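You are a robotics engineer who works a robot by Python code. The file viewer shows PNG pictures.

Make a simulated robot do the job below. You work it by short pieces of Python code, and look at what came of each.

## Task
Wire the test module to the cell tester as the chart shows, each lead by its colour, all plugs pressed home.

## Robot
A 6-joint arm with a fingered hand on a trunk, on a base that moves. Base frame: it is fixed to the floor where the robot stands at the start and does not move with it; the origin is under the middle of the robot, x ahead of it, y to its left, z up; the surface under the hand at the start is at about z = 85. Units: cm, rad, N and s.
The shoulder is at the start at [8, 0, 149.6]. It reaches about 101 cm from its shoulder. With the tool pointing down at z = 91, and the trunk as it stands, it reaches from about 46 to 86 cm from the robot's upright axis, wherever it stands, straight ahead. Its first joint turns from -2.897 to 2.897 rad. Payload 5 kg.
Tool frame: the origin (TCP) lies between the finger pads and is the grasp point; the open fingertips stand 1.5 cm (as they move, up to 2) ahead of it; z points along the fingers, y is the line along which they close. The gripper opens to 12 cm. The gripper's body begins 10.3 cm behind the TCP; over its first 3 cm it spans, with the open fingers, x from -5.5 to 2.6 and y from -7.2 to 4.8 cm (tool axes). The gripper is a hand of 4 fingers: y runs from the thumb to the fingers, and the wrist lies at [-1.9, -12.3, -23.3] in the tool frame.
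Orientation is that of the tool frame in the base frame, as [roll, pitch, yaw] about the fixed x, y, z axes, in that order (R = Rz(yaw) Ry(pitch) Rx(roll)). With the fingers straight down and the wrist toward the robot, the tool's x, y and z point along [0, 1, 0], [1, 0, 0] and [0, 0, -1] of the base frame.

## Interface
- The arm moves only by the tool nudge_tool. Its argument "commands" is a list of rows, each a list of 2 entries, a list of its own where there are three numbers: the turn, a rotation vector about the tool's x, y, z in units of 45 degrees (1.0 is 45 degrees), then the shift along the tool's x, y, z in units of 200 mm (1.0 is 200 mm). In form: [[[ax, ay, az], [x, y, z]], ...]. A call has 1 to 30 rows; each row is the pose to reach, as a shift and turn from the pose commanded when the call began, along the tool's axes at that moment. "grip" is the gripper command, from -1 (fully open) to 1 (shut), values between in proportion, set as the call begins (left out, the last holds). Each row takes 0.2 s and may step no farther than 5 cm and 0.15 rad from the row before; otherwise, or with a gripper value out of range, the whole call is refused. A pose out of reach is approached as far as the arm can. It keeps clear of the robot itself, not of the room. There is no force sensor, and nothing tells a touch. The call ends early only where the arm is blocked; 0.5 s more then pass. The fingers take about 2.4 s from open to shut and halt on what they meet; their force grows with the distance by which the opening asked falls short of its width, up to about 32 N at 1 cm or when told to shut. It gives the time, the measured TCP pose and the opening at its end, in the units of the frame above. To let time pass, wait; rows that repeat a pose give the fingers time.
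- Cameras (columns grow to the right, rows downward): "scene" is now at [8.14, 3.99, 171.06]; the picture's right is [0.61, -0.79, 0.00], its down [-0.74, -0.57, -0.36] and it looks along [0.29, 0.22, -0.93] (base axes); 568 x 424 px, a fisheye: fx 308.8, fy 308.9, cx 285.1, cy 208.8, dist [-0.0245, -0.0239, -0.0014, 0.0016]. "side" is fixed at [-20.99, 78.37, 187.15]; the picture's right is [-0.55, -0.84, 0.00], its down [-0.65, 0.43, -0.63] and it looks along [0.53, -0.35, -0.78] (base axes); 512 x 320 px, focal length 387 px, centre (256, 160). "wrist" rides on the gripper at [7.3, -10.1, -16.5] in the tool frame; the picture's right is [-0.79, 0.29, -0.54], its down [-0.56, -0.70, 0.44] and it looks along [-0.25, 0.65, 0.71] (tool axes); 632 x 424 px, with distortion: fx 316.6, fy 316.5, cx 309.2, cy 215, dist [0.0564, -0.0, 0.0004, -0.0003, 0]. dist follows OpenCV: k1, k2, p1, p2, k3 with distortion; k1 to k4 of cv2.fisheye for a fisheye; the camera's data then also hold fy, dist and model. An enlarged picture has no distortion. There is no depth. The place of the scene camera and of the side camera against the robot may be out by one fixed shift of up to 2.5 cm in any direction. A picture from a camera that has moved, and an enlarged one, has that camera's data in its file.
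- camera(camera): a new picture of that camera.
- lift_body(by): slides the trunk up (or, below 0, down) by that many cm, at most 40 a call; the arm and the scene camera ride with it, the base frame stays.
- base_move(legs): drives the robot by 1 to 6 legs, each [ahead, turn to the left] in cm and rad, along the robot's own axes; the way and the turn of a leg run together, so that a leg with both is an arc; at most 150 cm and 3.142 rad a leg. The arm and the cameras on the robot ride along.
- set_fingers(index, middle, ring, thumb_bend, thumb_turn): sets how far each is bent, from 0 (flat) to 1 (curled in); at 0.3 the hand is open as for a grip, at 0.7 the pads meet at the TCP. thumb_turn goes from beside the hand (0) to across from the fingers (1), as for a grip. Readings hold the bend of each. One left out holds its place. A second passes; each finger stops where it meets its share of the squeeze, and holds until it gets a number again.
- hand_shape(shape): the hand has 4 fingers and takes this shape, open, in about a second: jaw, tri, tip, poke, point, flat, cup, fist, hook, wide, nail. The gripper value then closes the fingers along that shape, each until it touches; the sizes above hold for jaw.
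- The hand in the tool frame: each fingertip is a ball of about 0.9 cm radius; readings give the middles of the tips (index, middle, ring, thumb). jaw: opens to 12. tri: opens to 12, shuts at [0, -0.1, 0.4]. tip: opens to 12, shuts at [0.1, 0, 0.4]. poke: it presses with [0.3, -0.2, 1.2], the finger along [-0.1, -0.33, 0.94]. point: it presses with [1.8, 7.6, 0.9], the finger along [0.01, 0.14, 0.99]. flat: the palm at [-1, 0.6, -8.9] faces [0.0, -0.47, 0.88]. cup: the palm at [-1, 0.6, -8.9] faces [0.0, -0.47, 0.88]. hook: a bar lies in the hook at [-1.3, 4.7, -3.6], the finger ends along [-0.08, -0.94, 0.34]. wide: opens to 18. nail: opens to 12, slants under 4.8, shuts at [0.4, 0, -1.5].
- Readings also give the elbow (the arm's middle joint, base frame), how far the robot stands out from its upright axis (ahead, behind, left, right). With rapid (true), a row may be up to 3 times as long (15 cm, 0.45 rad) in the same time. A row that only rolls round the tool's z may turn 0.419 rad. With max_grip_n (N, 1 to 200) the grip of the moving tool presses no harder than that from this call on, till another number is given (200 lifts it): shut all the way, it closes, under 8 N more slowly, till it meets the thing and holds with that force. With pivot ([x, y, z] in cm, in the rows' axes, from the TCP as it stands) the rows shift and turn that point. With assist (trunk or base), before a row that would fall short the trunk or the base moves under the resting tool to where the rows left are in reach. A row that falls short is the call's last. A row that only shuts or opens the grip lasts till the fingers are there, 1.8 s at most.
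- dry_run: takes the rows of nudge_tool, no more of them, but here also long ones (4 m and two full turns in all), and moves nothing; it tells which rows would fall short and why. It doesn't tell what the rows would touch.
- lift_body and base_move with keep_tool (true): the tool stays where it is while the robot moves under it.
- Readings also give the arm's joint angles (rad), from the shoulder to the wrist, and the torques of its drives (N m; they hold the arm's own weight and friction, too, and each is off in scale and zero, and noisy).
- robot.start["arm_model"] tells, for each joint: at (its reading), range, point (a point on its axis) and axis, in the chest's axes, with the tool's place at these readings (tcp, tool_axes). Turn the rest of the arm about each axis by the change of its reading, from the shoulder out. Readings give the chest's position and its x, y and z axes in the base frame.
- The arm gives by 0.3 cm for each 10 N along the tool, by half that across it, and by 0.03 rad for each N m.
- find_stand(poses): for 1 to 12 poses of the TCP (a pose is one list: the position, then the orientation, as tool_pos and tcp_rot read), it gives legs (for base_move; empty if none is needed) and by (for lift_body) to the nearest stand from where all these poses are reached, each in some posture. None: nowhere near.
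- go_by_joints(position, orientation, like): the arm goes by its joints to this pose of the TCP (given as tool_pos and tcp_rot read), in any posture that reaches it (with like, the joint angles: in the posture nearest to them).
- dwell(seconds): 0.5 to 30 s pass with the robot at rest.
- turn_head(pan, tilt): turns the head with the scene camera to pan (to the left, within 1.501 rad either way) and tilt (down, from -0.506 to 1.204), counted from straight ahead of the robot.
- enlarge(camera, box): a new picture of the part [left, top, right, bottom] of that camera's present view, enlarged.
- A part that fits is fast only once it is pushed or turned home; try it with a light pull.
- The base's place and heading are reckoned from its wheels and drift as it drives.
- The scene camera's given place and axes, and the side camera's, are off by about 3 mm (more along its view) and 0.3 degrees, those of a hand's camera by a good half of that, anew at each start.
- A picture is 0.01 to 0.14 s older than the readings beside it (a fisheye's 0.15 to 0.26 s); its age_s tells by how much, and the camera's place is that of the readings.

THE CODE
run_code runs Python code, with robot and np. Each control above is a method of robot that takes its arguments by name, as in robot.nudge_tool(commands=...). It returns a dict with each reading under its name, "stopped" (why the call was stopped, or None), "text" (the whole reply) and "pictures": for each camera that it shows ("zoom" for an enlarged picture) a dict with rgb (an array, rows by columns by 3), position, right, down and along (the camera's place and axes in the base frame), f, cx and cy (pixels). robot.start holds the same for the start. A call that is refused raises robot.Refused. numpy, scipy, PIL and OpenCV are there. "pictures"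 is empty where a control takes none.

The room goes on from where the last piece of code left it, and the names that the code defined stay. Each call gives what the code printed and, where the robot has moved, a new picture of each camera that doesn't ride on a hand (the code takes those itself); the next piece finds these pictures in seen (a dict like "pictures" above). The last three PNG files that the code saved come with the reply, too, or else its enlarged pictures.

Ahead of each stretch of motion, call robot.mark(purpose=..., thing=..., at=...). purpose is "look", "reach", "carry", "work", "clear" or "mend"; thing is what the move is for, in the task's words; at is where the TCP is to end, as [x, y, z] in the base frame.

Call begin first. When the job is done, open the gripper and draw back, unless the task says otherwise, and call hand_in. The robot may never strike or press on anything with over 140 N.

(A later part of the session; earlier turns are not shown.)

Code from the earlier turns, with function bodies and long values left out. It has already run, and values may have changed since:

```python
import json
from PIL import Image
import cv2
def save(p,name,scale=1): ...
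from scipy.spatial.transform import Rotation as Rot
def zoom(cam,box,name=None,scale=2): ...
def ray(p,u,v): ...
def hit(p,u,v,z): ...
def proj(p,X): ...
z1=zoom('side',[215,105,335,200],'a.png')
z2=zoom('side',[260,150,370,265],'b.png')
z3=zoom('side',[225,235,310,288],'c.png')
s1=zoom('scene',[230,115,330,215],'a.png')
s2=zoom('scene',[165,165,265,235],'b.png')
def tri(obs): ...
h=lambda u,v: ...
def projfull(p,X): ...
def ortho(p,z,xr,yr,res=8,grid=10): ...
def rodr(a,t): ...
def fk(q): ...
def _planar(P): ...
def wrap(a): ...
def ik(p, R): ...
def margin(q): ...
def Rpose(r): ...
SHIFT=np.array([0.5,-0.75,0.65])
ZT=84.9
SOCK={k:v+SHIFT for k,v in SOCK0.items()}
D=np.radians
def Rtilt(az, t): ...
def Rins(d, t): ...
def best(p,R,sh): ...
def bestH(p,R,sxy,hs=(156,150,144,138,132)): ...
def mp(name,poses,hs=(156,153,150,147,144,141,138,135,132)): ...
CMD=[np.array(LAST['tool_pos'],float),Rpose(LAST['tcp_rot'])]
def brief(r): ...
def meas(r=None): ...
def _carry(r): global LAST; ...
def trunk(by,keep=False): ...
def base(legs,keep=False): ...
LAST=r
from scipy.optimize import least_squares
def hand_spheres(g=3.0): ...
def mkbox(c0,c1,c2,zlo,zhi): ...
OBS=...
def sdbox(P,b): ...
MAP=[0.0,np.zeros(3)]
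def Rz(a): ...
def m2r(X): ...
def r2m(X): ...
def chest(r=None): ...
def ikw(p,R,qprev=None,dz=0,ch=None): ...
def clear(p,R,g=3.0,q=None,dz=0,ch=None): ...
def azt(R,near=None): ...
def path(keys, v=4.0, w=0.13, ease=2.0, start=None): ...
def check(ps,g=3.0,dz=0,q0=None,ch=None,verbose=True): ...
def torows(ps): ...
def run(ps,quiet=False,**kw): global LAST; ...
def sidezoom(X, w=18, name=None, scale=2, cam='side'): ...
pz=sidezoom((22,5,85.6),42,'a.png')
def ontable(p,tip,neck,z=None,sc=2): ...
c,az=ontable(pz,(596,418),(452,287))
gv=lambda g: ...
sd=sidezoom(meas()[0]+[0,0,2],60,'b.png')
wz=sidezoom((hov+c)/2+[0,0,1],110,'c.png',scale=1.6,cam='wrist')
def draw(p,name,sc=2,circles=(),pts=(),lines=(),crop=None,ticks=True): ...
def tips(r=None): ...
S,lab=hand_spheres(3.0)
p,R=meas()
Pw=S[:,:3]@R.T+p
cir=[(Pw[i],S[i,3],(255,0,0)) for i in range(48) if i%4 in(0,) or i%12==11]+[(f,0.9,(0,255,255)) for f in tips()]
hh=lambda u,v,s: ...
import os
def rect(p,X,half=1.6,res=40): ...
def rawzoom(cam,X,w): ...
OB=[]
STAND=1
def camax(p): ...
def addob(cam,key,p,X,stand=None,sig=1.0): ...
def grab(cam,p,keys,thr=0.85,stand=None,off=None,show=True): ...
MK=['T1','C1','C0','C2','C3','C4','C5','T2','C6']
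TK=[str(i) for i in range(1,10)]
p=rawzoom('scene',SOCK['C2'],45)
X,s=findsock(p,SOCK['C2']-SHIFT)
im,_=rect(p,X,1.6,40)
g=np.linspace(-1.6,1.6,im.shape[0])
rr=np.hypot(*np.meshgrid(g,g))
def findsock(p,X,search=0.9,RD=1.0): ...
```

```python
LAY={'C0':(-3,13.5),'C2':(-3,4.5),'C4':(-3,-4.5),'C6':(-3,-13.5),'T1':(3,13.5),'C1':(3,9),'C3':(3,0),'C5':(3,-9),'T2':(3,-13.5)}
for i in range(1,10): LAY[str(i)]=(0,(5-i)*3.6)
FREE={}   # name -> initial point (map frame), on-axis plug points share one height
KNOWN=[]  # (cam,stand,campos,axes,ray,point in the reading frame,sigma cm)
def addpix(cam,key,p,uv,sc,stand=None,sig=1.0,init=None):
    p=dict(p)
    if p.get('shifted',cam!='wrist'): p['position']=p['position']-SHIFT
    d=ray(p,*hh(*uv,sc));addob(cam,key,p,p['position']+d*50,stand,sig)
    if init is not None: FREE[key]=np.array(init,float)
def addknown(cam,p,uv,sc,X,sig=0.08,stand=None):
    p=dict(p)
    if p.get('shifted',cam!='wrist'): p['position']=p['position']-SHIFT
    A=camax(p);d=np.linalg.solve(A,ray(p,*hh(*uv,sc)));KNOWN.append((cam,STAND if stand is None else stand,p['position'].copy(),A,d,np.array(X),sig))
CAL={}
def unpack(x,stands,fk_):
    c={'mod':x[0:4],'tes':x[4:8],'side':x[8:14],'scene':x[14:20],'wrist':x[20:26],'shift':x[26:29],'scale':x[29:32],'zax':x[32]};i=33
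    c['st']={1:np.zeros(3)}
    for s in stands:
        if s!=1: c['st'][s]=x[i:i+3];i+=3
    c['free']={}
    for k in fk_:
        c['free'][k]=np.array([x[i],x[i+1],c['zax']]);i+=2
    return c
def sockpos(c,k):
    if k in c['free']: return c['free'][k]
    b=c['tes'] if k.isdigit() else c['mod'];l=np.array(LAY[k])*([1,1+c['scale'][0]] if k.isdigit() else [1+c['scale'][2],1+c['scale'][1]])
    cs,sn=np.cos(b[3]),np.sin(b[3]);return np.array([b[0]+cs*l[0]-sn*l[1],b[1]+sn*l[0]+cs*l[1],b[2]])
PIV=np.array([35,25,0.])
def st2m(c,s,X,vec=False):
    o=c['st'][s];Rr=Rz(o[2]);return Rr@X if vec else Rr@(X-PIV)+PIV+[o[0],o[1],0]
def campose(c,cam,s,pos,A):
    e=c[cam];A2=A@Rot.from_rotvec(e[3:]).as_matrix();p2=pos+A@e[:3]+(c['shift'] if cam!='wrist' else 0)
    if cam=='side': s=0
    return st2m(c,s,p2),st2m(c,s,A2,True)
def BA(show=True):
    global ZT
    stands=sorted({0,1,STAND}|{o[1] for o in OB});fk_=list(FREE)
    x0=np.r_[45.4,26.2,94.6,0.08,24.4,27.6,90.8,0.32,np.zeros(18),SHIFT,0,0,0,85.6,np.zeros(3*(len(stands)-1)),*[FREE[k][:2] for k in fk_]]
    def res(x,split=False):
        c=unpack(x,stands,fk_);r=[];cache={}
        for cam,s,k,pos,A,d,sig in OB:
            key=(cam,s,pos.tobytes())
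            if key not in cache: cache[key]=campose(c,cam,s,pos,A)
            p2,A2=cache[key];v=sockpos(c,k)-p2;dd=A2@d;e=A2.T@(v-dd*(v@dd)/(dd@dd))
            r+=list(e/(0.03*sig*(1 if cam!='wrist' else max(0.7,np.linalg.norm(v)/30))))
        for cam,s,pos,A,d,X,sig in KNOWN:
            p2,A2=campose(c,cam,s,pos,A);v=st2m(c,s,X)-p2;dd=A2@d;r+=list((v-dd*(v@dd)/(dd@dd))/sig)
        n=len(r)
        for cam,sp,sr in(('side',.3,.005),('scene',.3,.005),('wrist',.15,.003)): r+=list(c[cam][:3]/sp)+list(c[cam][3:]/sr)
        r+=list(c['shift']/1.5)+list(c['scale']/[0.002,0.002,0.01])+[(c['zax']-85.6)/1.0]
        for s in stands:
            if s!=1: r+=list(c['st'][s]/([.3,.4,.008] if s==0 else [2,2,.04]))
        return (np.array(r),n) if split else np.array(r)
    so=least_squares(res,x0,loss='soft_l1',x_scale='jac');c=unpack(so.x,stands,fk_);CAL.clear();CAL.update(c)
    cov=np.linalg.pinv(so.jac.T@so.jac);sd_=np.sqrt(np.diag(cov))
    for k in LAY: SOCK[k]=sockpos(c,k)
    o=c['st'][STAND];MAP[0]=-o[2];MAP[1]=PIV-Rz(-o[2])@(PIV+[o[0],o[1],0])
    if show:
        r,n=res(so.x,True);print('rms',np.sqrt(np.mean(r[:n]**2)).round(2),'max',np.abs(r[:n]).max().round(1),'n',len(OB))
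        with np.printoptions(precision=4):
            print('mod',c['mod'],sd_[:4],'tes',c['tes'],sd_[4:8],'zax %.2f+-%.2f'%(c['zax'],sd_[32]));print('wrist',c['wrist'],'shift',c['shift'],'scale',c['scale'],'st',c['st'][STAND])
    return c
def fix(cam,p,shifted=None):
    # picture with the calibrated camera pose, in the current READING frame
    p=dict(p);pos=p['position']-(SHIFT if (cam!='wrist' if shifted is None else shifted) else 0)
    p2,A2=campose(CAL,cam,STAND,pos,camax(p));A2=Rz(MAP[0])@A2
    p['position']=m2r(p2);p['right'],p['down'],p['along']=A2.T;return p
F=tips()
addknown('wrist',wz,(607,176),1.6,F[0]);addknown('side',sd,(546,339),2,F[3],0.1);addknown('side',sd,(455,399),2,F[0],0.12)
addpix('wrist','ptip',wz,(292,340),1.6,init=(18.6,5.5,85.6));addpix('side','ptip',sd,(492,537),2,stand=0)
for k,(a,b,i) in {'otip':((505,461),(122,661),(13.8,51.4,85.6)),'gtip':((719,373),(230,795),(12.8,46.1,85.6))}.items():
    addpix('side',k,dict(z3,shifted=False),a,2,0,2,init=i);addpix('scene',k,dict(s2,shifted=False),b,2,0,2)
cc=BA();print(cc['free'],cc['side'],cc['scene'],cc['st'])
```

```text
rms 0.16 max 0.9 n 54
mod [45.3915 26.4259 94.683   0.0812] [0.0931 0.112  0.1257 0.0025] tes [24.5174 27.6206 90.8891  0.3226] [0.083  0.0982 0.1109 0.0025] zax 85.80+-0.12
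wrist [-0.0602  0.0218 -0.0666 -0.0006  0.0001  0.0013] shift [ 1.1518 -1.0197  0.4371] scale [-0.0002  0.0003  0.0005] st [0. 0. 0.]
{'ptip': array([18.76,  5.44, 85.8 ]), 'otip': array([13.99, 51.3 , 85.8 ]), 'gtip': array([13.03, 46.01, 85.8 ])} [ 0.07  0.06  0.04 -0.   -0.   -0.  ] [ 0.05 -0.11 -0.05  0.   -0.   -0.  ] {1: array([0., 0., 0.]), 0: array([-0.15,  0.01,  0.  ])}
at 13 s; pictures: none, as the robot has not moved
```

```python
PL=dict(L=2.8,W=1.45,r=0.22,pin=1.4,pr=0.15,neck=1.0)
_sph=np.array([[np.cos(a)*np.cos(b),np.sin(a)*np.cos(b),np.sin(b)] for a in np.linspace(0,2*np.pi,16,endpoint=False) for b in np.linspace(-1.5,1.5,9)])
def plugparts(PL=PL):
    L,W,r=PL['L'],PL['W'],PL['r']
    body=np.vstack([np.array([sx*(L/2-r),sy*(W/2-r),sz*(W/2-r)])+r*_sph for sx in(-1,1) for sy in(-1,1) for sz in(-1,1)])
    a=np.linspace(0,2*np.pi,16,endpoint=False);ring=lambda x,rr:np.stack([x+0*a,rr*np.cos(a),rr*np.sin(a)],1)
    pin=np.vstack([ring(L/2,PL['pr']),np.array([L/2+PL['pin']-PL['pr'],0,0])+PL['pr']*_sph])
    neck=np.vstack([ring(-L/2,.38),ring(-L/2-PL['neck'],.24)])
    return body,pin,neck
def pluglines(p,c,R,col=(255,255,0)):
    out=[]
    for P in plugparts():
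        X=P@R.T+c;uv=projfull(p,X).astype(np.float32);i=cv2.convexHull(uv,returnPoints=False)[:,0];out.append((X[np.r_[i,i[0]]],col))
    return out
ZT=85.08
wzc=fix('wrist',wz);sdc=fix('side',sd)
c,az=ontable(sdc,(494,539),(391,446),z=85.8)
tipw=hit(wzc,*hh(289,339,1.6),85.8);print(tipw)
c=tipw-2.8*np.array([np.cos(az),np.sin(az),0]);print(c)
draw(wzc,'a.png',4,lines=pluglines(wzc,c,Rz(az)),crop=(650,750,1450,1300))
pzc=fix('side',pz);draw(pzc,'b.png',5,lines=pluglines(pzc,c,Rz(az)),crop=(1000,630,1600,1130))
```

```text
centre [21.52  5.55 85.8 ] az -177.9 len 5.35
[18.71  5.43 85.8 ]
[21.51  5.53 85.8 ]
at 13 s; pictures: a.png, b.png
```

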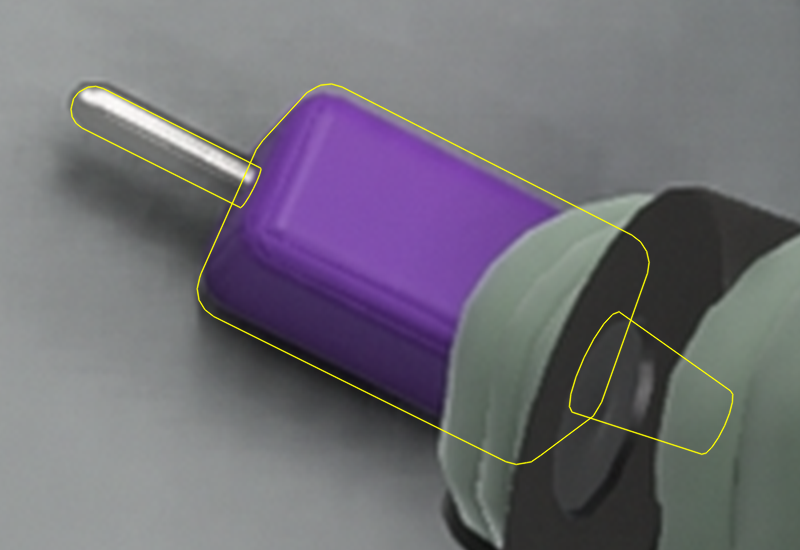

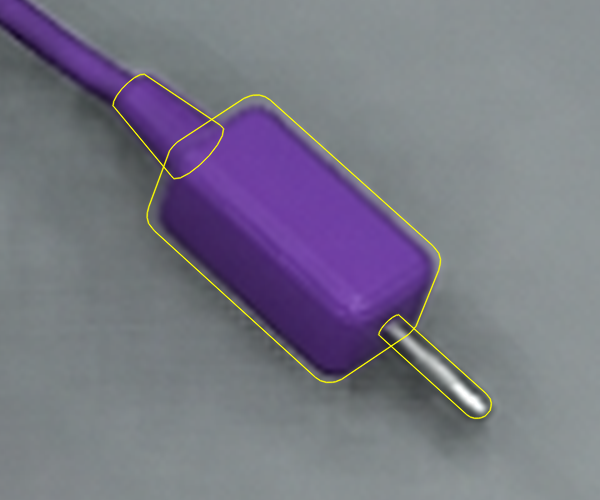

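```python
PL.update(L=2.6,W=1.4,r=0.25,pin=1.42,neck=1.2);TIPL=2.72
ZT=85.1
z1c=fix('side',z1,False);z2c=fix('side',z2,False)
m=[hit(z1c,*h(*uv),94.55) for uv in [(166,324),(673,33),(862,189),(345,512)]];t_=[hit(z2c,*h(*uv),90.75) for uv in [(260,443),(609,39),(756,120),(417,552)]]
print(np.array(m),np.array(t_))
def boxfrom(b,pts,zhi,pad=0.1):
    Rr=Rz(b[3]);L=(np.array(pts)-b[:3])@Rr;lo=L.min(0)-pad;hi=L.max(0)+pad;c=Rr@((lo+hi)/2)+b[:3];c[2]=(ZT+zhi)/2
    print(lo,hi);return c,Rr,np.array([*((hi-lo)/2)[:2],(zhi-ZT)/2])
OBS['module']=boxfrom(CAL['mod'],m,94.68);OBS['tester']=boxfrom(CAL['tes'],t_,90.89)
OBS['table']=mkbox((2,92),(21.3,-38.2),(89.5,-26),ZT-4,ZT)
OBS['chart']=(OBS['chart'][0]+[0.1,0.1,0.15],*OBS['chart'][1:])
def hand_spheres(g=3.0):
    a=g/2
    ch=[[(0.05,a+0.9,0.5,0.9),(0.4,a+1.9,-1.5,1.05),(0.9,a*0.6+3.5,-3.8,1.15),(1.4,3.4,-8.5,1.5)],
        [(0,-a-0.9,0.35,0.9),(0.1,-a-2.0,-2.1,1.15),(0.2,-a*0.6-3.5,-5.4,1.4),(0,-4.0,-10.5,2.5)],
        [(-1.15,-0.4,-5.3,0.9),(-1.1,1.7,-3.8,1.05),(-1.1,4.3,-4.0,1.15),(-1.0,3.8,-8.8,1.3)],
        [(-3.3,-0.8,-6.4,0.9),(-3.4,1.0,-4.8,1.05),(-3.6,3.6,-4.6,1.15),(-3.9,3.3,-9.2,1.5)],
        [(0.5,1.8,-10,2.4),(0.0,-4,-14,2.8)],[(-3.5,1.8,-10.3,2.4),(-3.0,-4,-14,2.8)],
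        [(-1.9,-5,-13.6,4.0),(-1.94,-8.5,-18.2,4.5),(-1.94,-12.3,-23.3,6.0)],
        [(7.5,-10.7,-17.2,1.9),(1,-9,-18.5,1.3)]]
    out=[];lab=[]
    for n,c in zip(['index','thumb','middle','ring','palm','palm','wrist','cam'],ch):
        c=np.array(c,float)
        for i in range(len(c)-1):
            for s in np.linspace(0,1,4): out.append(c[i]*(1-s)+c[i+1]*s);lab.append(n+str(i))
    return np.array(out),lab
PINCH=np.array([0.03,-0.05,0.42])
def Rpick(az,t,roll=D(2)):
    return rodr(np.array([np.cos(az),np.sin(az),0]),-roll)@Rtilt(az,t)
def at(X,R): return (np.array(X,float)-R@PINCH,R)
c=tipw-TIPL*np.array([np.cos(az),np.sin(az),0]);print(c)
for t in (-10,-5,0,5):
    p,R=at([c[0],c[1],ZT+.92],Rpick(az,D(t)));print(t,R[2,1].round(3),{k:(round(v[0],2),v[1]) for k,v in clear(p,R,2.8).items()})
for X,a in [((19,2.5),150),((18.5,3),160),((18,3),140),((20,1),150)]:
  for t in (30,40,45):
    p,R=at([*X,ZT+.95],Rpick(D(a),D(t)));print(X,a,t,{k:(round(float(v[0]),2),v[1]) for k,v in clear(p,R,1.4).items() if v[0]<5},ikw(p,R))
```

```text
[[50.92 42.78 94.55]
 [53.53 11.2  94.55]
 [39.77 10.14 94.55]
 [37.26 41.65 94.55]] [[22.43 44.73 90.75]
 [33.06 12.75 90.75]
 [23.95  9.68 90.75]
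 [13.31 41.72 90.75]]
[ -7.02 -15.94  -0.23] [ 6.97 15.95 -0.03]
[ -6.32 -16.93  -0.24] [ 3.54 17.02 -0.04]
[21.43  5.53 85.8 ]
-10 0.035 {'module': (np.float64(14.55), 'ring1'), 'tester': (np.float64(-0.19), 'ring1'), 'chart': (np.float64(38.94), 'ring1'), 'table': (np.float64(0.02), 'thumb0')}
-5 0.035 {'module': (np.float64(13.77), 'palm0'), 'tester': (np.float64(-0.31), 'ring1'), 'chart': (np.float64(38.45), 'ring1'), 'table': (np.float64(0.01), 'thumb0')}
0 0.035 {'module': (np.float64(12.8), 'palm0'), 'tester': (np.float64(-0.37), 'ring1'), 'chart': (np.float64(37.8), 'palm0'), 'table': (np.float64(0.01), 'thumb0')}
5 0.035 {'module': (np.float64(11.85), 'palm0'), 'tester': (np.float64(-0.31), 'ring1'), 'chart': (np.float64(36.84), 'palm0'), 'table': (np.float64(0.01), 'thumb0')}
(19, 2.5) 150 30 {'tester': (3.62, 'index1'), 'table': (0.04, 'thumb0')} [ 0.49 -0.09  0.    1.51  0.73 -1.84 -1.31]
(19, 2.5) 150 40 {'tester': (3.76, 'index1'), 'table': (0.03, 'thumb0')} [ 0.49  0.01  0.    1.32  0.75 -1.91 -1.26]
(19, 2.5) 150 45 {'tester': (3.85, 'index1'), 'table': (0.02, 'thumb0')} [ 0.49  0.06  0.    1.21  0.76 -1.94 -1.24]
(18.5, 3) 160 30 {'tester': (2.64, 'middle1'), 'table': (0.04, 'thumb0')} [ 0.41 -0.05  0.    1.47  0.69 -1.91 -1.39]
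(18.5, 3) 160 40 {'tester': (2.7, 'middle1'), 'table': (0.03, 'thumb0')} [ 0.4   0.05  0.    1.28  0.7  -1.97 -1.33]
(18.5, 3) 160 45 {'tester': (2.75, 'middle1'), 'table': (0.02, 'thumb0')} [ 0.4   0.11  0.    1.16  0.71 -1.99 -1.31]
(18, 3) 140 30 {'tester': (3.94, 'index1'), 'table': (0.04, 'thumb0')} [ 0.56 -0.17  0.    1.59  0.76 -1.77 -1.24]
(18, 3) 140 40 {'tester': (4.12, 'index1'), 'table': (0.03, 'thumb0')} [ 0.57 -0.08  0.    1.42  0.8  -1.85 -1.18]
(18, 3) 140 45 {'tester': (4.23, 'index1'), 'table': (0.02, 'thumb0')} [ 0.57 -0.03  0.    1.32  0.81 -1.89 -1.16]
(20, 1) 150 30 {'tester': (4.83, 'index1'), 'table': (0.04, 'thumb0')} [ 0.51 -0.05  0.    1.47  0.72 -1.86 -1.33]
(20, 1) 150 40 {'table': (0.03, 'thumb0')} [ 0.51  0.05  0.    1.27  0.74 -1.92 -1.28]
(20, 1) 150 45 {'table': (0.02, 'thumb0')} [ 0.51  0.11  0.    1.16  0.75 -1.95 -1.26]
at 13 s; pictures: none, as the robot has not moved
```

```python
fs=sorted(os.listdir('pics'));print(fs[18:40])
for f in fs[20:30]:
    if f.endswith('.png'):
        im=Image.open('pics/'+f);print(f,im.size,{k:str(v)[:260] for k,v in im.info.items()})
sk=sidezoom(meas()[0]+[1,3,4.5],42,None);skc=fix('side',sk)
S,lab=hand_spheres(3.0);p,R=meas();Pw=S[:,:3]@R.T+p
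draw(skc,'a.png',2.5,[(Pw[i],S[i,3],(255,0,0)) for i in (8,11,32,35,44,47)],crop=(300,50,1100,750));
```

```text
['006_wrist.json', '006_wrist.png', '007_zoom.json', '007_zoom.png', '008_zoom.json', '008_zoom.png', '009_zoom.json', '009_zoom.png', '010_zoom.json', '010_zoom.png', '011_zoom.json', '011_zoom.png', '012_zoom.json', '012_zoom.png', '013_zoom.json', '013_zoom.png', '014_zoom.json', '014_zoom.png', '015_zoom.json', '015_zoom.png', '016_zoom.json', '016_zoom.png']
007_zoom.png (568, 568) {}
008_zoom.png (512, 320) {}
009_zoom.png (512, 320) {}
010_zoom.png (512, 320) {}
011_zoom.png (568, 568) {}
at 13 s; pictures: a.png
```

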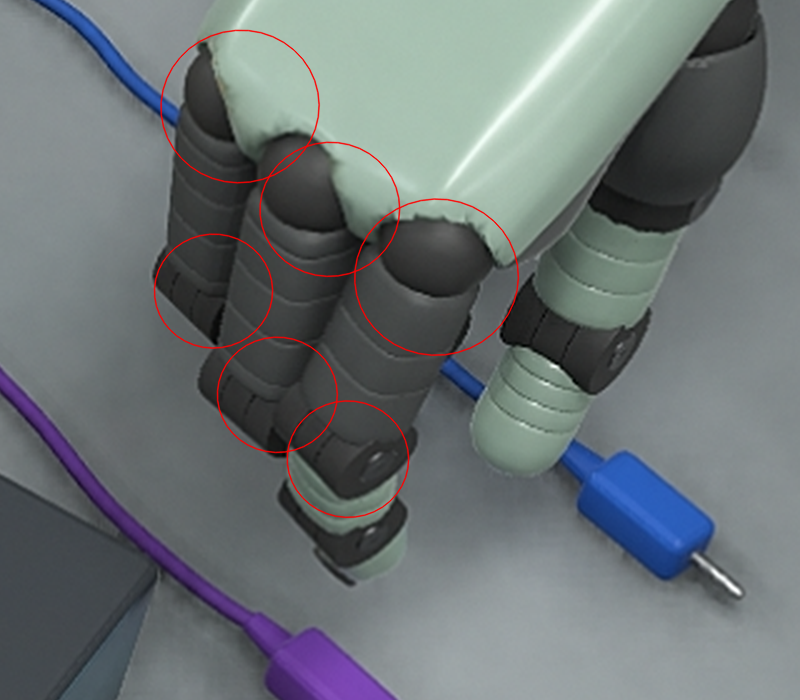

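```python
for f in fs:
    if f.endswith('zoom.json') and 20<int(f[:3])<30: print(f,open('pics/'+f).read()[:330].replace('\n',''))
print([f for f in fs if 20<int(f[:3])<32 and f.endswith('png')])
```

```text
021_zoom.json {"position": [-20.99, 78.37, 187.15], "right": [-0.55, -0.8352, 0.0], "down": [-0.6479, 0.4267, -0.631], "along": [0.527, -0.3471, -0.7758], "f": 619.7, "cx": 102.4, "cy": 64.0, "age_s": 0.06}
025_zoom.json {"position": [-20.99, 78.37, 187.15], "right": [-0.55, -0.8352, 0.0], "down": [-0.6479, 0.4267, -0.631], "along": [0.527, -0.3471, -0.7758], "f": 1239.5, "cx": 275.2, "cy": 512.0, "age_s": 0.063}
028_zoom.json {"position": [-20.99, 78.37, 187.15], "right": [-0.55, -0.8352, 0.0], "down": [-0.6479, 0.4267, -0.631], "along": [0.527, -0.3471, -0.7758], "f": 2360.9, "cx": -438.9, "cy": 50.3, "age_s": 0.097}
['021_zoom.png', '025_zoom.png', '026_wrist.png', '027_scene.png', '027_side.png', '028_zoom.png', '030_scene.png', '030_side.png']
at 13 s; pictures: none, as the robot has not moved
```

```python
def loadpic(n):
    d=json.load(open(f'pics/{n}.json'));d={k:(np.array(v) if isinstance(v,list) else v) for k,v in d.items()};d['rgb']=np.array(Image.open(f'pics/{n}.png').convert('RGB'));return d
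grab('wrist',loadpic('026_wrist'),MK);BA()
so=fix('side',loadpic('025_zoom'),False);po=np.array([54.73,22.15,123.76]);Ro=Rpose([3.141,0.001,1.572])
def intool(p,P,R):
    q=dict(p);q['position']=R.T@(p['position']-P)
    for k in('right','down','along'): q[k]=R.T@p[k]
    return q
sot=intool(so,po,Ro);skt=intool(fix('side',sk),*meas())
draw(sot,'a.png',6,[(S[i,:3],S[i,3],(255,0,0)) for i in (24,28,32,35,36,40,44,47)],crop=(1550,150,2450,900));
```

```text
wrist {'C1': ([-0.05, -0.02], 0.93), 'C3': ([-0.06, 0.02], 0.93), 'C5': ([-0.06, 0.05], 0.91)}
rms 0.19 max 1.2 n 57
mod [45.3312 26.502  94.6863  0.0821] [0.0716 0.0708 0.1149 0.0022] tes [24.4745 27.6738 90.898   0.3235] [0.0707 0.0778 0.1002 0.0022] zax 85.81+-0.10
wrist [-0.0542  0.0048 -0.0147  0.0005 -0.0001  0.0004] shift [ 1.1724 -1.0081  0.3789] scale [-0.0007 -0.0004 -0.0006] st [0. 0. 0.]
at 13 s; pictures: a.png
```

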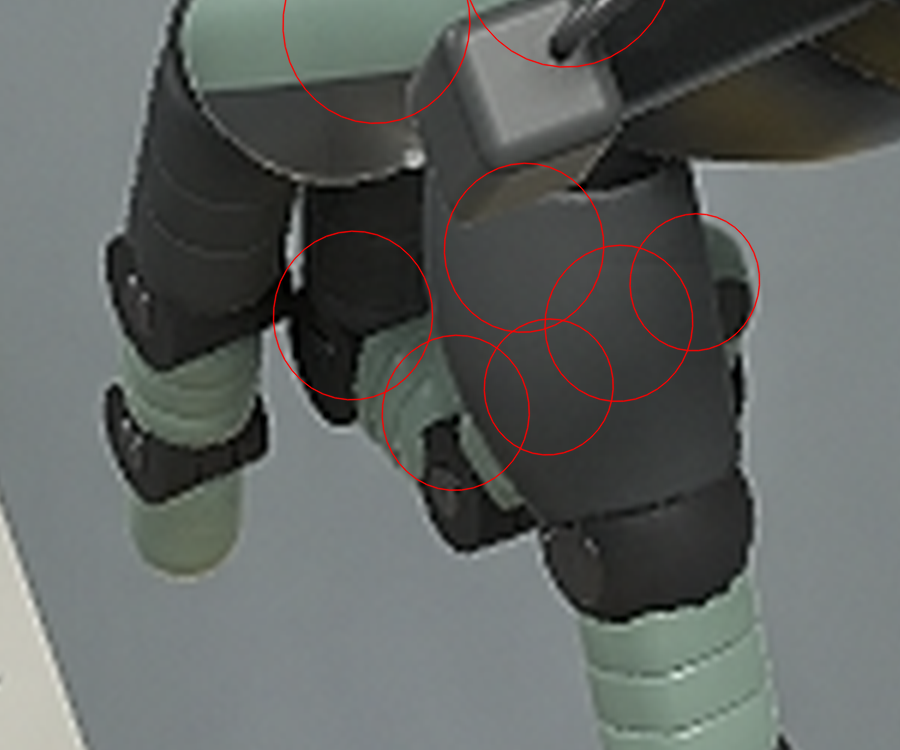

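```python
X,e=tri([(sot,*hh(378+1550,327+150,6)),(skt,*hh(263+300,385+50,2.5))]);print('middle PIP',X,e)
def onplane(p,uv,n,d0):
    d=ray(p,*uv);t=(d0-p['position']@n)/(d@n);return p['position']+t*d
print('ring PIP',[onplane(skt,hh(212+300,283+50,2.5),np.array([1,0,0]),x) for x in(-3.2,-3.4,-3.6)])
print('middle DIP',onplane(sot,hh(490+1550,468+150,6),np.array([1,0,0]),X[0]))
print('index PIP',[onplane(skt,hh(352+300,442+50,2.5),np.array([1,0,0]),x) for x in(0.4,0.7,1.0)])
for nm,uv in (('mMCP',(303,185)),('rMCP',(240,90)),('iMCP',(437,255))): print(nm,onplane(skt,hh(uv[0]+300,uv[1]+50,2.5),np.array([1,0,0]),{'mMCP':-1.3,'rMCP':-3.7,'iMCP':1.2}[nm]))
```

```text
middle PIP [-1.54  4.2  -3.76] [0.05 0.05]
ring PIP [array([-3.2 ,  4.2 , -5.41]), array([-3.4 ,  3.95, -5.12]), array([-3.6 ,  3.7 , -4.82])]
middle DIP [-1.54  1.38 -2.92]
index PIP [array([ 0.4 ,  3.7 , -3.39]), array([ 0.7 ,  4.11, -3.88]), array([ 1.  ,  4.51, -4.37])]
mMCP [-1.3   4.36 -9.49]
rMCP [-3.7   3.65 -9.9 ]
iMCP [ 1.2   3.25 -8.79]
at 13 s; pictures: none, as the robot has not moved
```

```python
def hand_spheres(g=3.0):
    a=g/2
    ch=[[(0.05,a+0.9,0.5,0.9),(0.35,a+1.9,-1.4,1.0),(0.7,a*0.6+3.3,-3.85,1.05),(1.2,3.25,-8.8,1.5)],
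        [(0,-a-0.9,0.35,0.9),(0.1,-a-2.0,-2.1,1.15),(0.2,-a*0.6-3.5,-5.4,1.4),(0,-4.0,-10.5,2.5)],
        [(-1.15,-0.4,-5.3,0.9),(-1.3,1.4,-3.2,1.0),(-1.4,4.25,-3.85,1.05),(-1.3,4.2,-9.3,1.2)],
        [(-3.3,-0.8,-6.4,0.9),(-3.5,0.8,-4.4,1.0),(-3.6,3.6,-4.75,1.05),(-3.8,3.5,-9.8,1.5)],
        [(0.5,1.8,-10,2.4),(0.0,-4,-14,2.8)],[(-3.5,1.8,-10.3,2.4),(-3.0,-4,-14,2.8)],
        [(-1.9,-5,-13.6,4.0),(-1.94,-8.5,-18.2,4.5),(-1.94,-12.3,-23.3,6.0)],
        [(7.5,-10.7,-17.2,1.9),(1,-9,-18.5,1.3)]]
    out=[];lab=[]
    for n,c in zip(['index','thumb','middle','ring','palm','palm','wrist','cam'],ch):
        c=np.array(c,float)
        for i in range(len(c)-1):
            for s in np.linspace(0,1,4): out.append(c[i]*(1-s)+c[i+1]*s);lab.append(n+str(i))
    return np.array(out),lab
def bias(): return meas()[0]-CMD[0]
wzc=fix('wrist',wz);tipw=hit(wzc,*hh(289,339,1.6),85.8);a_=np.array([np.cos(az),np.sin(az),0]);c=tipw-TIPL*a_;print(c)
g=c+0.1*a_+[0,-0.42,0];g[2]=ZT+0.92
b=bias()*0.7
k1=at(g+[-0.3,-0.3,3.5]-b,Rpick(az,D(2),D(3.5)));k2=at(g-b,Rpick(az,D(0),D(3.5)))
ps=path([k1,k2],v=1.6);check(ps,2.8)
r=run(ps);print(tips()[[0,3]])
sidezoom(c+[0,0,1.5],42,'a.png')
wz=sidezoom(c,60,'b.png',scale=1.3,cam='wrist')
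```

```text
[21.42  5.58 85.8 ]
7 rows; margin (0.05, 5.0, 0.0) max dq 0.07 q end [ 0.29 -0.19  0.    1.72  0.68 -1.75 -1.84] {'tester': (0.2, 'ring1', 6), 'table': (-0.0, 'thumb0', 6)}
t 14.3 pos [21.44, 5.23, 86.69] err [0.19 0.01 0.21] rot err [0.005, 0.006, -0.002] gap 2.88 q [0.283, -0.176, 0.0, 1.714, 0.679, -1.754, -1.833] chest [-13.38, -0.02, 154.78]
[[21.34  7.59 86.28]
 [21.52  2.92 86.21]]
at 14 s; pictures: scene, side, a.png, b.png
```

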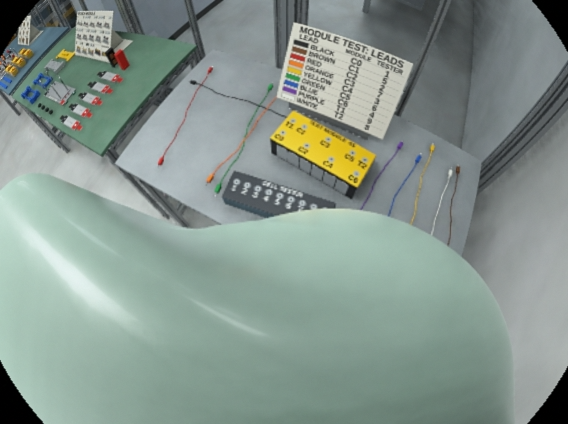

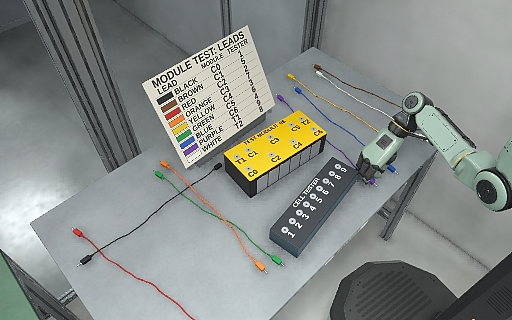

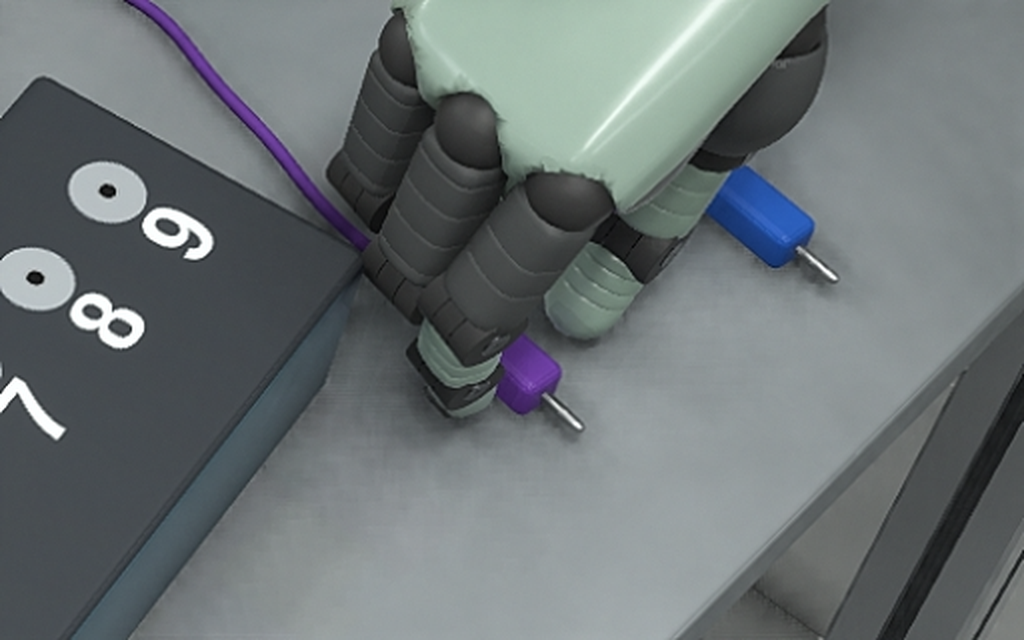

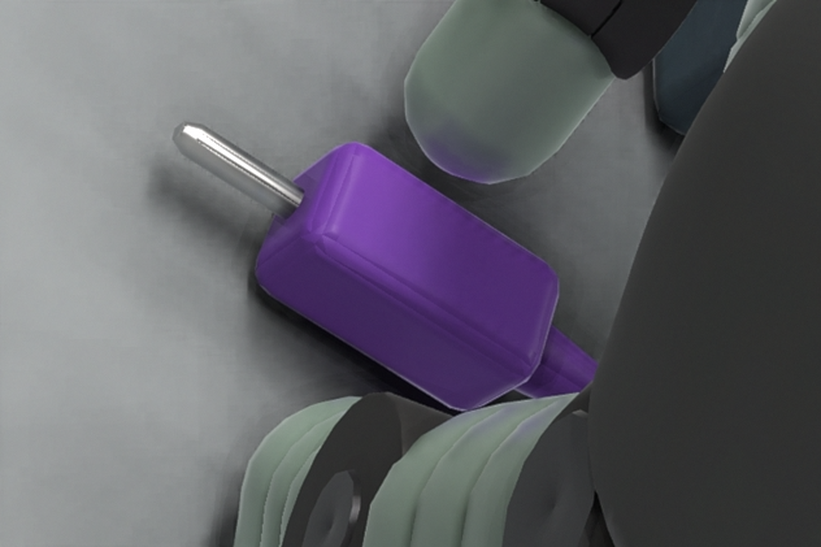

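```python
wz2=wz;p,R=meas();print('cam in tool',R.T@(wz2['position']-p))
w2=fix('wrist',wz2)
print(tri([(w2,*hh(186,136,1.3)),(wzc,*hh(296,342,1.6))]))
addpix('wrist','ptip2',wz2,(186,136),1.3,init=(18.8,5.5,85.8));addpix('wrist','ptip2',loadpic([f[:-5] for f in fs if f.endswith('zoom.json') and json.load(open('pics/'+f))['f']==916.1][0]),(296,342),1.6)
pp=rawzoom('wrist',SOCK['2'],80);grab('wrist',pp,TK);BA();print(CAL['free'])
w2=fix('wrist',wz2)
draw(w2,'a.png',1.3,[(f,0.9,(0,255,255)) for f in tips()],lines=pluglines(w2,np.r_[c[:2],CAL['zax']],Rz(az)));
```

```text
cam in tool [  7.22 -10.17 -16.45]
(array([18.84,  5.69, 85.41]), array([0.02, 0.02]))
wrist {'1': ([0.07, 0.17], 0.91), '2': ([0.05, 0.09], 0.91), '3': ([0.04, 0.03], 0.92), '4': ([0.02, -0.02], 0.91)}
rms 0.28 max 2.1 n 63
mod [45.3122 26.5373 94.6156  0.0823] [0.0695 0.0701 0.1042 0.0021] tes [24.4519 27.7053 90.8358  0.3237] [0.0705 0.0716 0.0901 0.0022] zax 85.72+-0.09
wrist [-0.0277  0.0071  0.0034  0.0004 -0.0019  0.0007] shift [ 1.1593 -0.9703  0.3263] scale [-0.0008 -0.0004 -0.0007] st [0. 0. 0.]
{'ptip': array([18.74,  5.51, 85.72]), 'otip': array([13.91, 51.36, 85.72]), 'gtip': array([12.95, 46.07, 85.72]), 'ptip2': array([18.77,  5.5 , 85.72])}
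at 14 s; pictures: a.png
```

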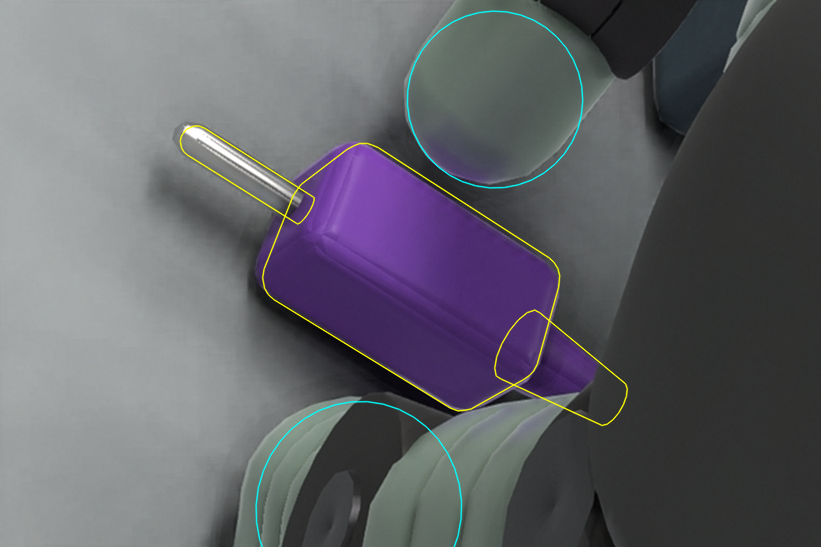

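```python
ZT=85.02
OBS['table']=mkbox((2,92),(21.3,-38.2),(89.5,-26),ZT-4,ZT)
r=run([(CMD[0]+[0,0,-0.32],CMD[1])]);print(tips()[[0,3]])
r=run([(CMD[0],CMD[1])],grip=1,max_grip_n=6);print(r['fingertips'],r['bend'],tips()[[0,3]])
sidezoom(c+[0,0,1.5],42,'a.png')
wz=sidezoom(c,60,'b.png',scale=1.3,cam='wrist')
```

```text
t 14.8 pos [21.64, 5.16, 86.77] err [ 0.39 -0.06  0.61] rot err [-0.002, 0.001, 0.001] gap 2.92 q [0.283, -0.176, 0.0, 1.716, 0.675, -1.751, -1.836] chest [-13.42, -0.01, 154.79]
[[21.53  7.52 86.34]
 [21.65  2.74 86.3 ]]
t 16.7 pos [21.54, 5.02, 86.85] err [ 0.29 -0.2   0.69] rot err [-0.007, 0.002, 0.001] gap 0.77 q [0.281, -0.176, 0.0, 1.717, 0.67, -1.751, -1.833] chest [-13.4, -0.03, 154.77]
[[0.22, 1.01, 0.47], [-1.14, -0.38, -6.16], [-3.28, -0.8, -7.07], [0.13, -1.88, 0.39]] [0.68, 0.97, 0.98, 0.65, 1.0] [[21.28  6.05 86.44]
 [21.48  3.16 86.36]]
at 17 s; pictures: scene, side, a.png, b.png
```

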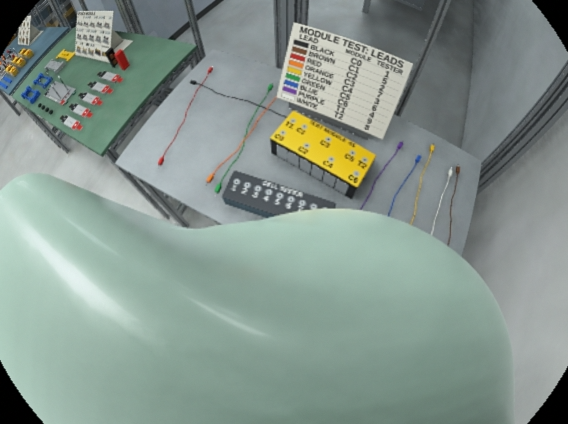

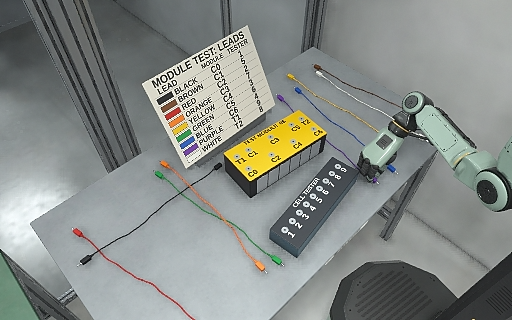

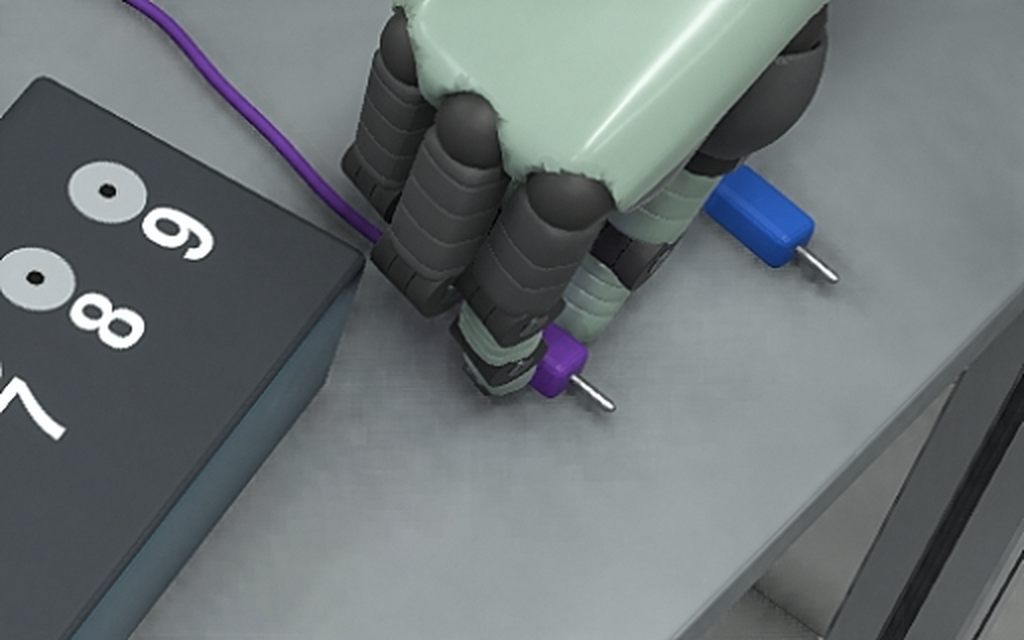

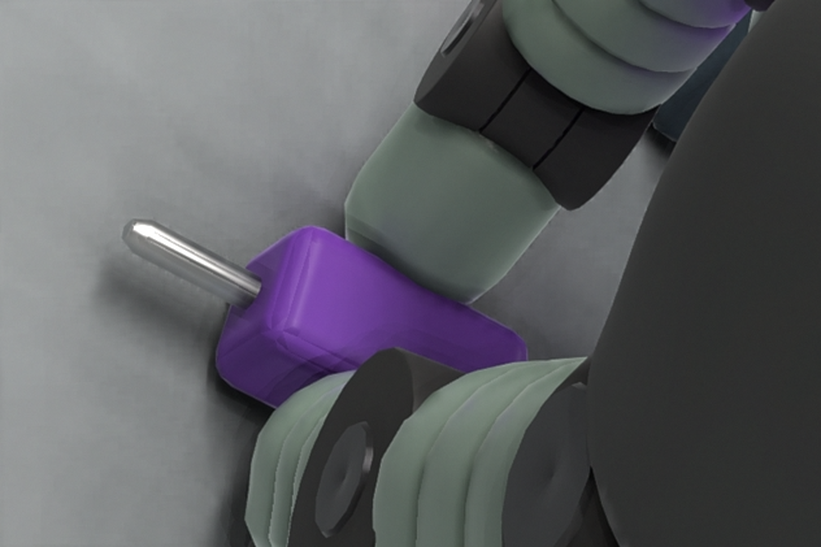

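```python
w3=fix('wrist',wz);X=hit(w3,*hh(135,235,1.3),85.72);print('tip ball',X)
Xb=hit(w3,*hh(250,290,1.3),85.72);print('base',Xb,np.degrees(np.arctan2(*(X-Xb)[1::-1])))
p,R=meas();print('cam in tool',R.T@(wz['position']-p), LAST['joint torques'])
a_=(X-Xb)/np.linalg.norm(X-Xb);c3=X-a_*(TIPL-.15);print(c3)
wb=sidezoom(meas()[0],75,None,cam='wrist');wb=fix('wrist',wb)
draw(wb,'a.png',1.5,[(f,0.9,(0,255,255)) for f in tips()],lines=pluglines(wb,c3,Rz(np.arctan2(a_[1],a_[0]))))
sb=fix('side',sidezoom(c3,42))
draw(sb,'b.png',5,[(f,0.9,(0,255,255)) for f in tips()[[0,3]]],lines=pluglines(sb,c3,Rz(np.arctan2(a_[1],a_[0]))),crop=(950,450,1650,1050));
```

```text
tip ball [18.71  4.25 85.72]
base [19.94  4.44 85.72] -171.03663570755458
cam in tool [  7.33 -10.25 -16.29] [-1.72, 4.16, 0.15, 4.32, 1.47, 0.36, 0.18]
[21.25  4.65 85.72]
at 17 s; pictures: a.png, b.png
```

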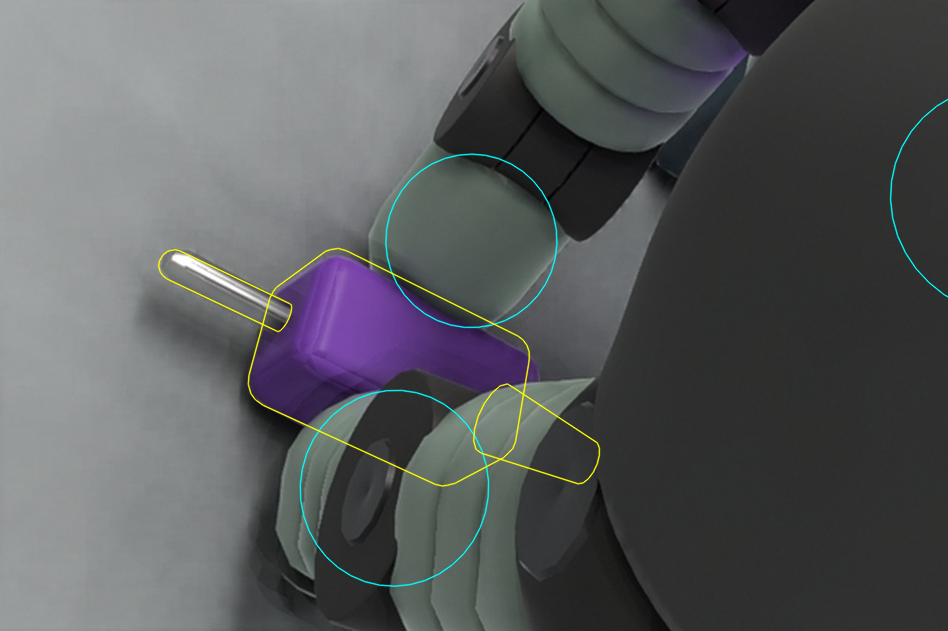

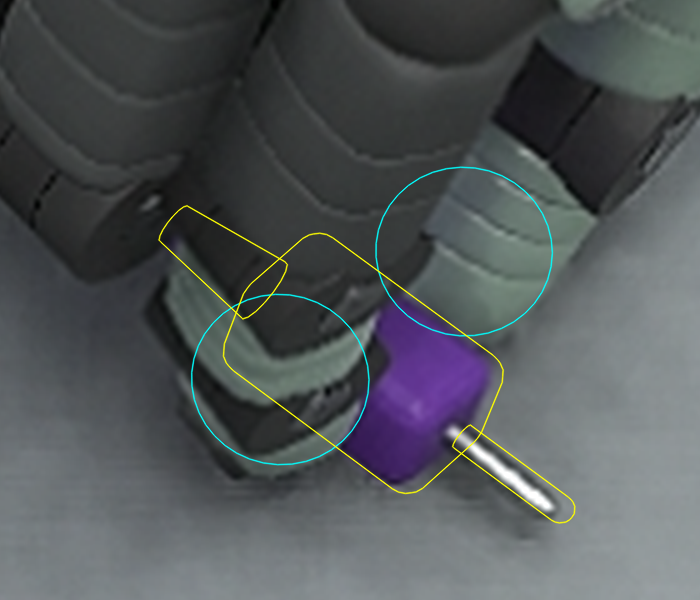

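```python
robot.mark(purpose='carry',thing='purple lead, first plug, to tester socket 9',at=(SOCK['9']+[0,0,1.7]).tolist())
b=np.array([0.13,-0.03,0.0])
k0=at(np.array([21.25,4.95,86.38])-b,Rpick(az,D(0),D(2.5)))
k1=at(np.array([20.0,3.6,86.38])-b,Rpick(D(170),D(4),D(1.5)))
k2=at(np.array([18.5,3.0,86.25])-b,Rpick(D(143),D(40),D(1)))
ps=path([k0,k1,k2],v=1.0,w=0.1);check(ps,1.2)
r=run(ps);print(r['fingertips'],tips()[[0,3]])
def wshot(name=None,w=75,sc=1.5,X=None):
    p,R=meas();X=p+R@np.array([0.8,0,1.0]) if X is None else X
    z=sidezoom(X,w,name,scale=sc,cam='wrist');CAMT.append(R.T@(z['position']-p));return z
CAMT=[np.array(v) for v in([7.21,-10.09,-16.44],[7.22,-10.17,-16.45],[7.33,-10.25,-16.29])]
wz=wshot('a.png');print(CAMT[-1])
sb=sidezoom(meas()[0],42,'b.png')
```

```text
14 rows; margin (0.13, 5.0, 13.0) max dq 0.07 q end [ 0.53 -0.05  0.    1.41  0.78 -1.87 -1.17] {'tester': (0.2, 'ring1', 0), 'table': (0.0, 'thumb0', 0)}
t 19.9 pos [18.86, 2.93, 86.51] err [ 0.23  0.04 -0.04] rot err [-0.0, 0.003, -0.001] gap 0.7 q [0.525, -0.049, 0.0, 1.403, 0.778, -1.871, -1.175] chest [-13.26, 0.01, 154.8]
[[0.36, 0.85, 0.51], [-1.13, -0.18, -6.89], [-3.3, -0.58, -7.75], [0.17, -1.47, 0.32]] [[18.89  3.97 86.37]
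 [17.71  1.96 86.35]]
[  7.3  -10.28 -16.38]
at 20 s; pictures: scene, side, a.png, b.png
```

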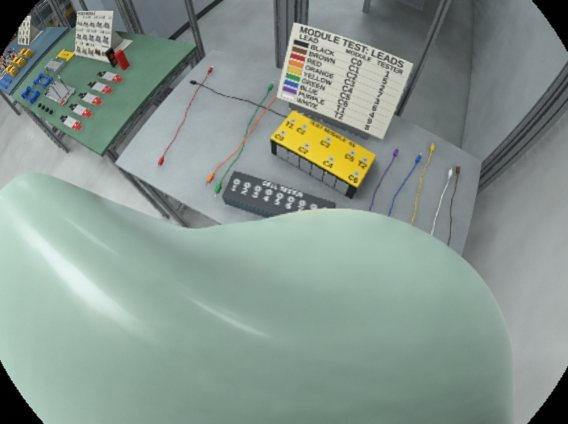

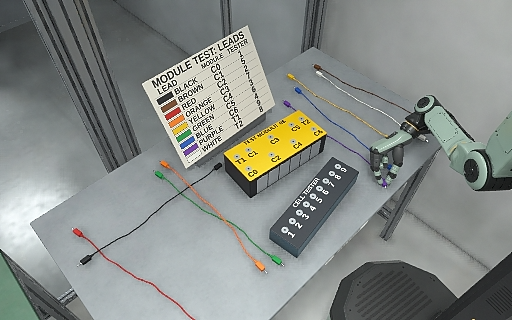

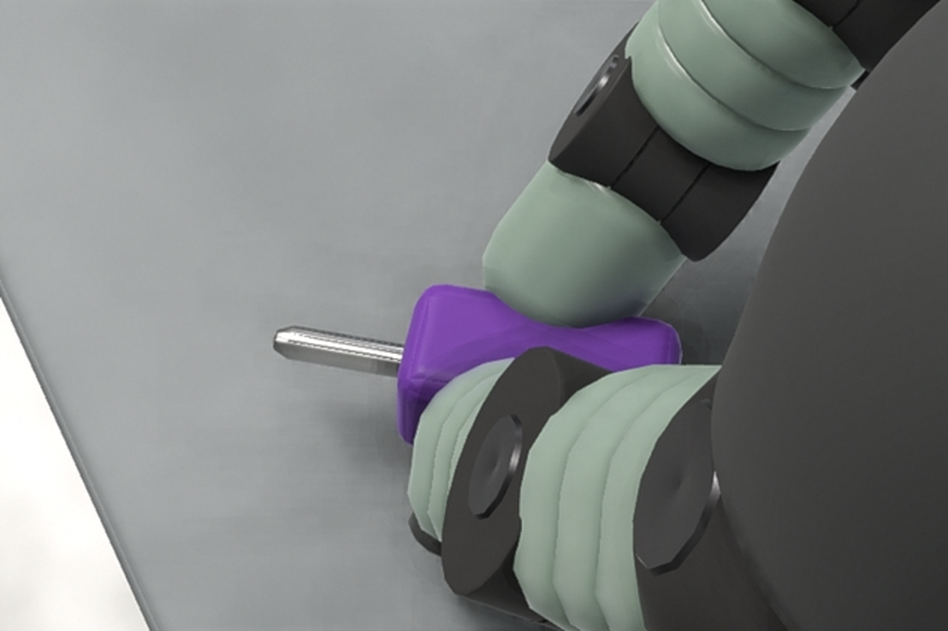

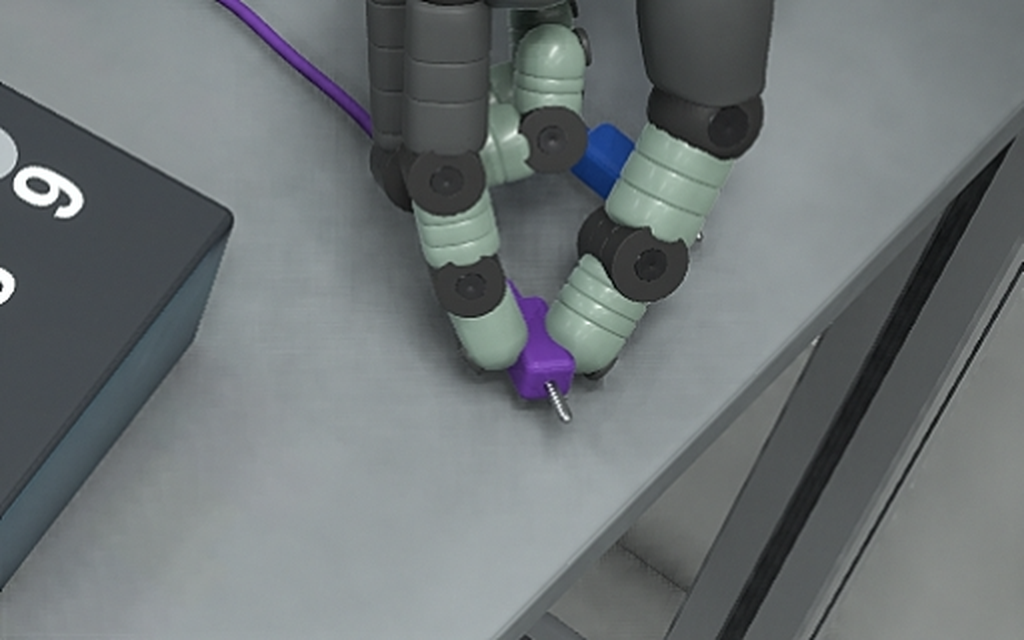

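```python
w4=fix('wrist',wz);s4=fix('side',sb)
Xt,e=tri([(w4,*hh(290,343,1.5)),(s4,*h(566,416))]);Xb,e2=tri([(w4,*hh(412,362,1.5)),(s4,*h(550,384))]);print(Xt,e,Xb,e2)
a_=(Xt-Xb)/np.linalg.norm(Xt-Xb);print('az',np.degrees(np.arctan2(a_[1],a_[0])),'elev',np.degrees(np.arcsin(a_[2])))
def Raxis(a,yhint):
    a=a/np.linalg.norm(a);y=yhint-a*(a@yhint);y/=np.linalg.norm(y);return np.stack([a,y,np.cross(a,y)],1)
c4=Xt-a_*(TIPL-.15);R4=Raxis(a_,np.cross([0,0,1],a_));print(c4,(tips()[[0,3]]-c4)@R4,LAST['bend'])
draw(w4,'a.png',1.5,[(f,0.9,(0,255,255)) for f in tips()],lines=pluglines(w4,c4,R4))
draw(s4,'b.png',5,[(f,0.9,(0,255,255)) for f in tips()[[0,3]]],lines=pluglines(s4,c4,R4),crop=(1000,550,1700,1150));
```

```text
[15.97  4.09 86.43] [0.05 0.05] [17.06  3.52 86.18] [0.03 0.03]
az 152.5351636918053 elev 11.296364865394606
[18.21  2.92 85.92] [[-0.03 -1.25  0.46]
 [ 0.09  1.09  0.42]] [0.7, 1.0, 1.0, 0.66, 1.0]
at 20 s; pictures: a.png, b.png
```

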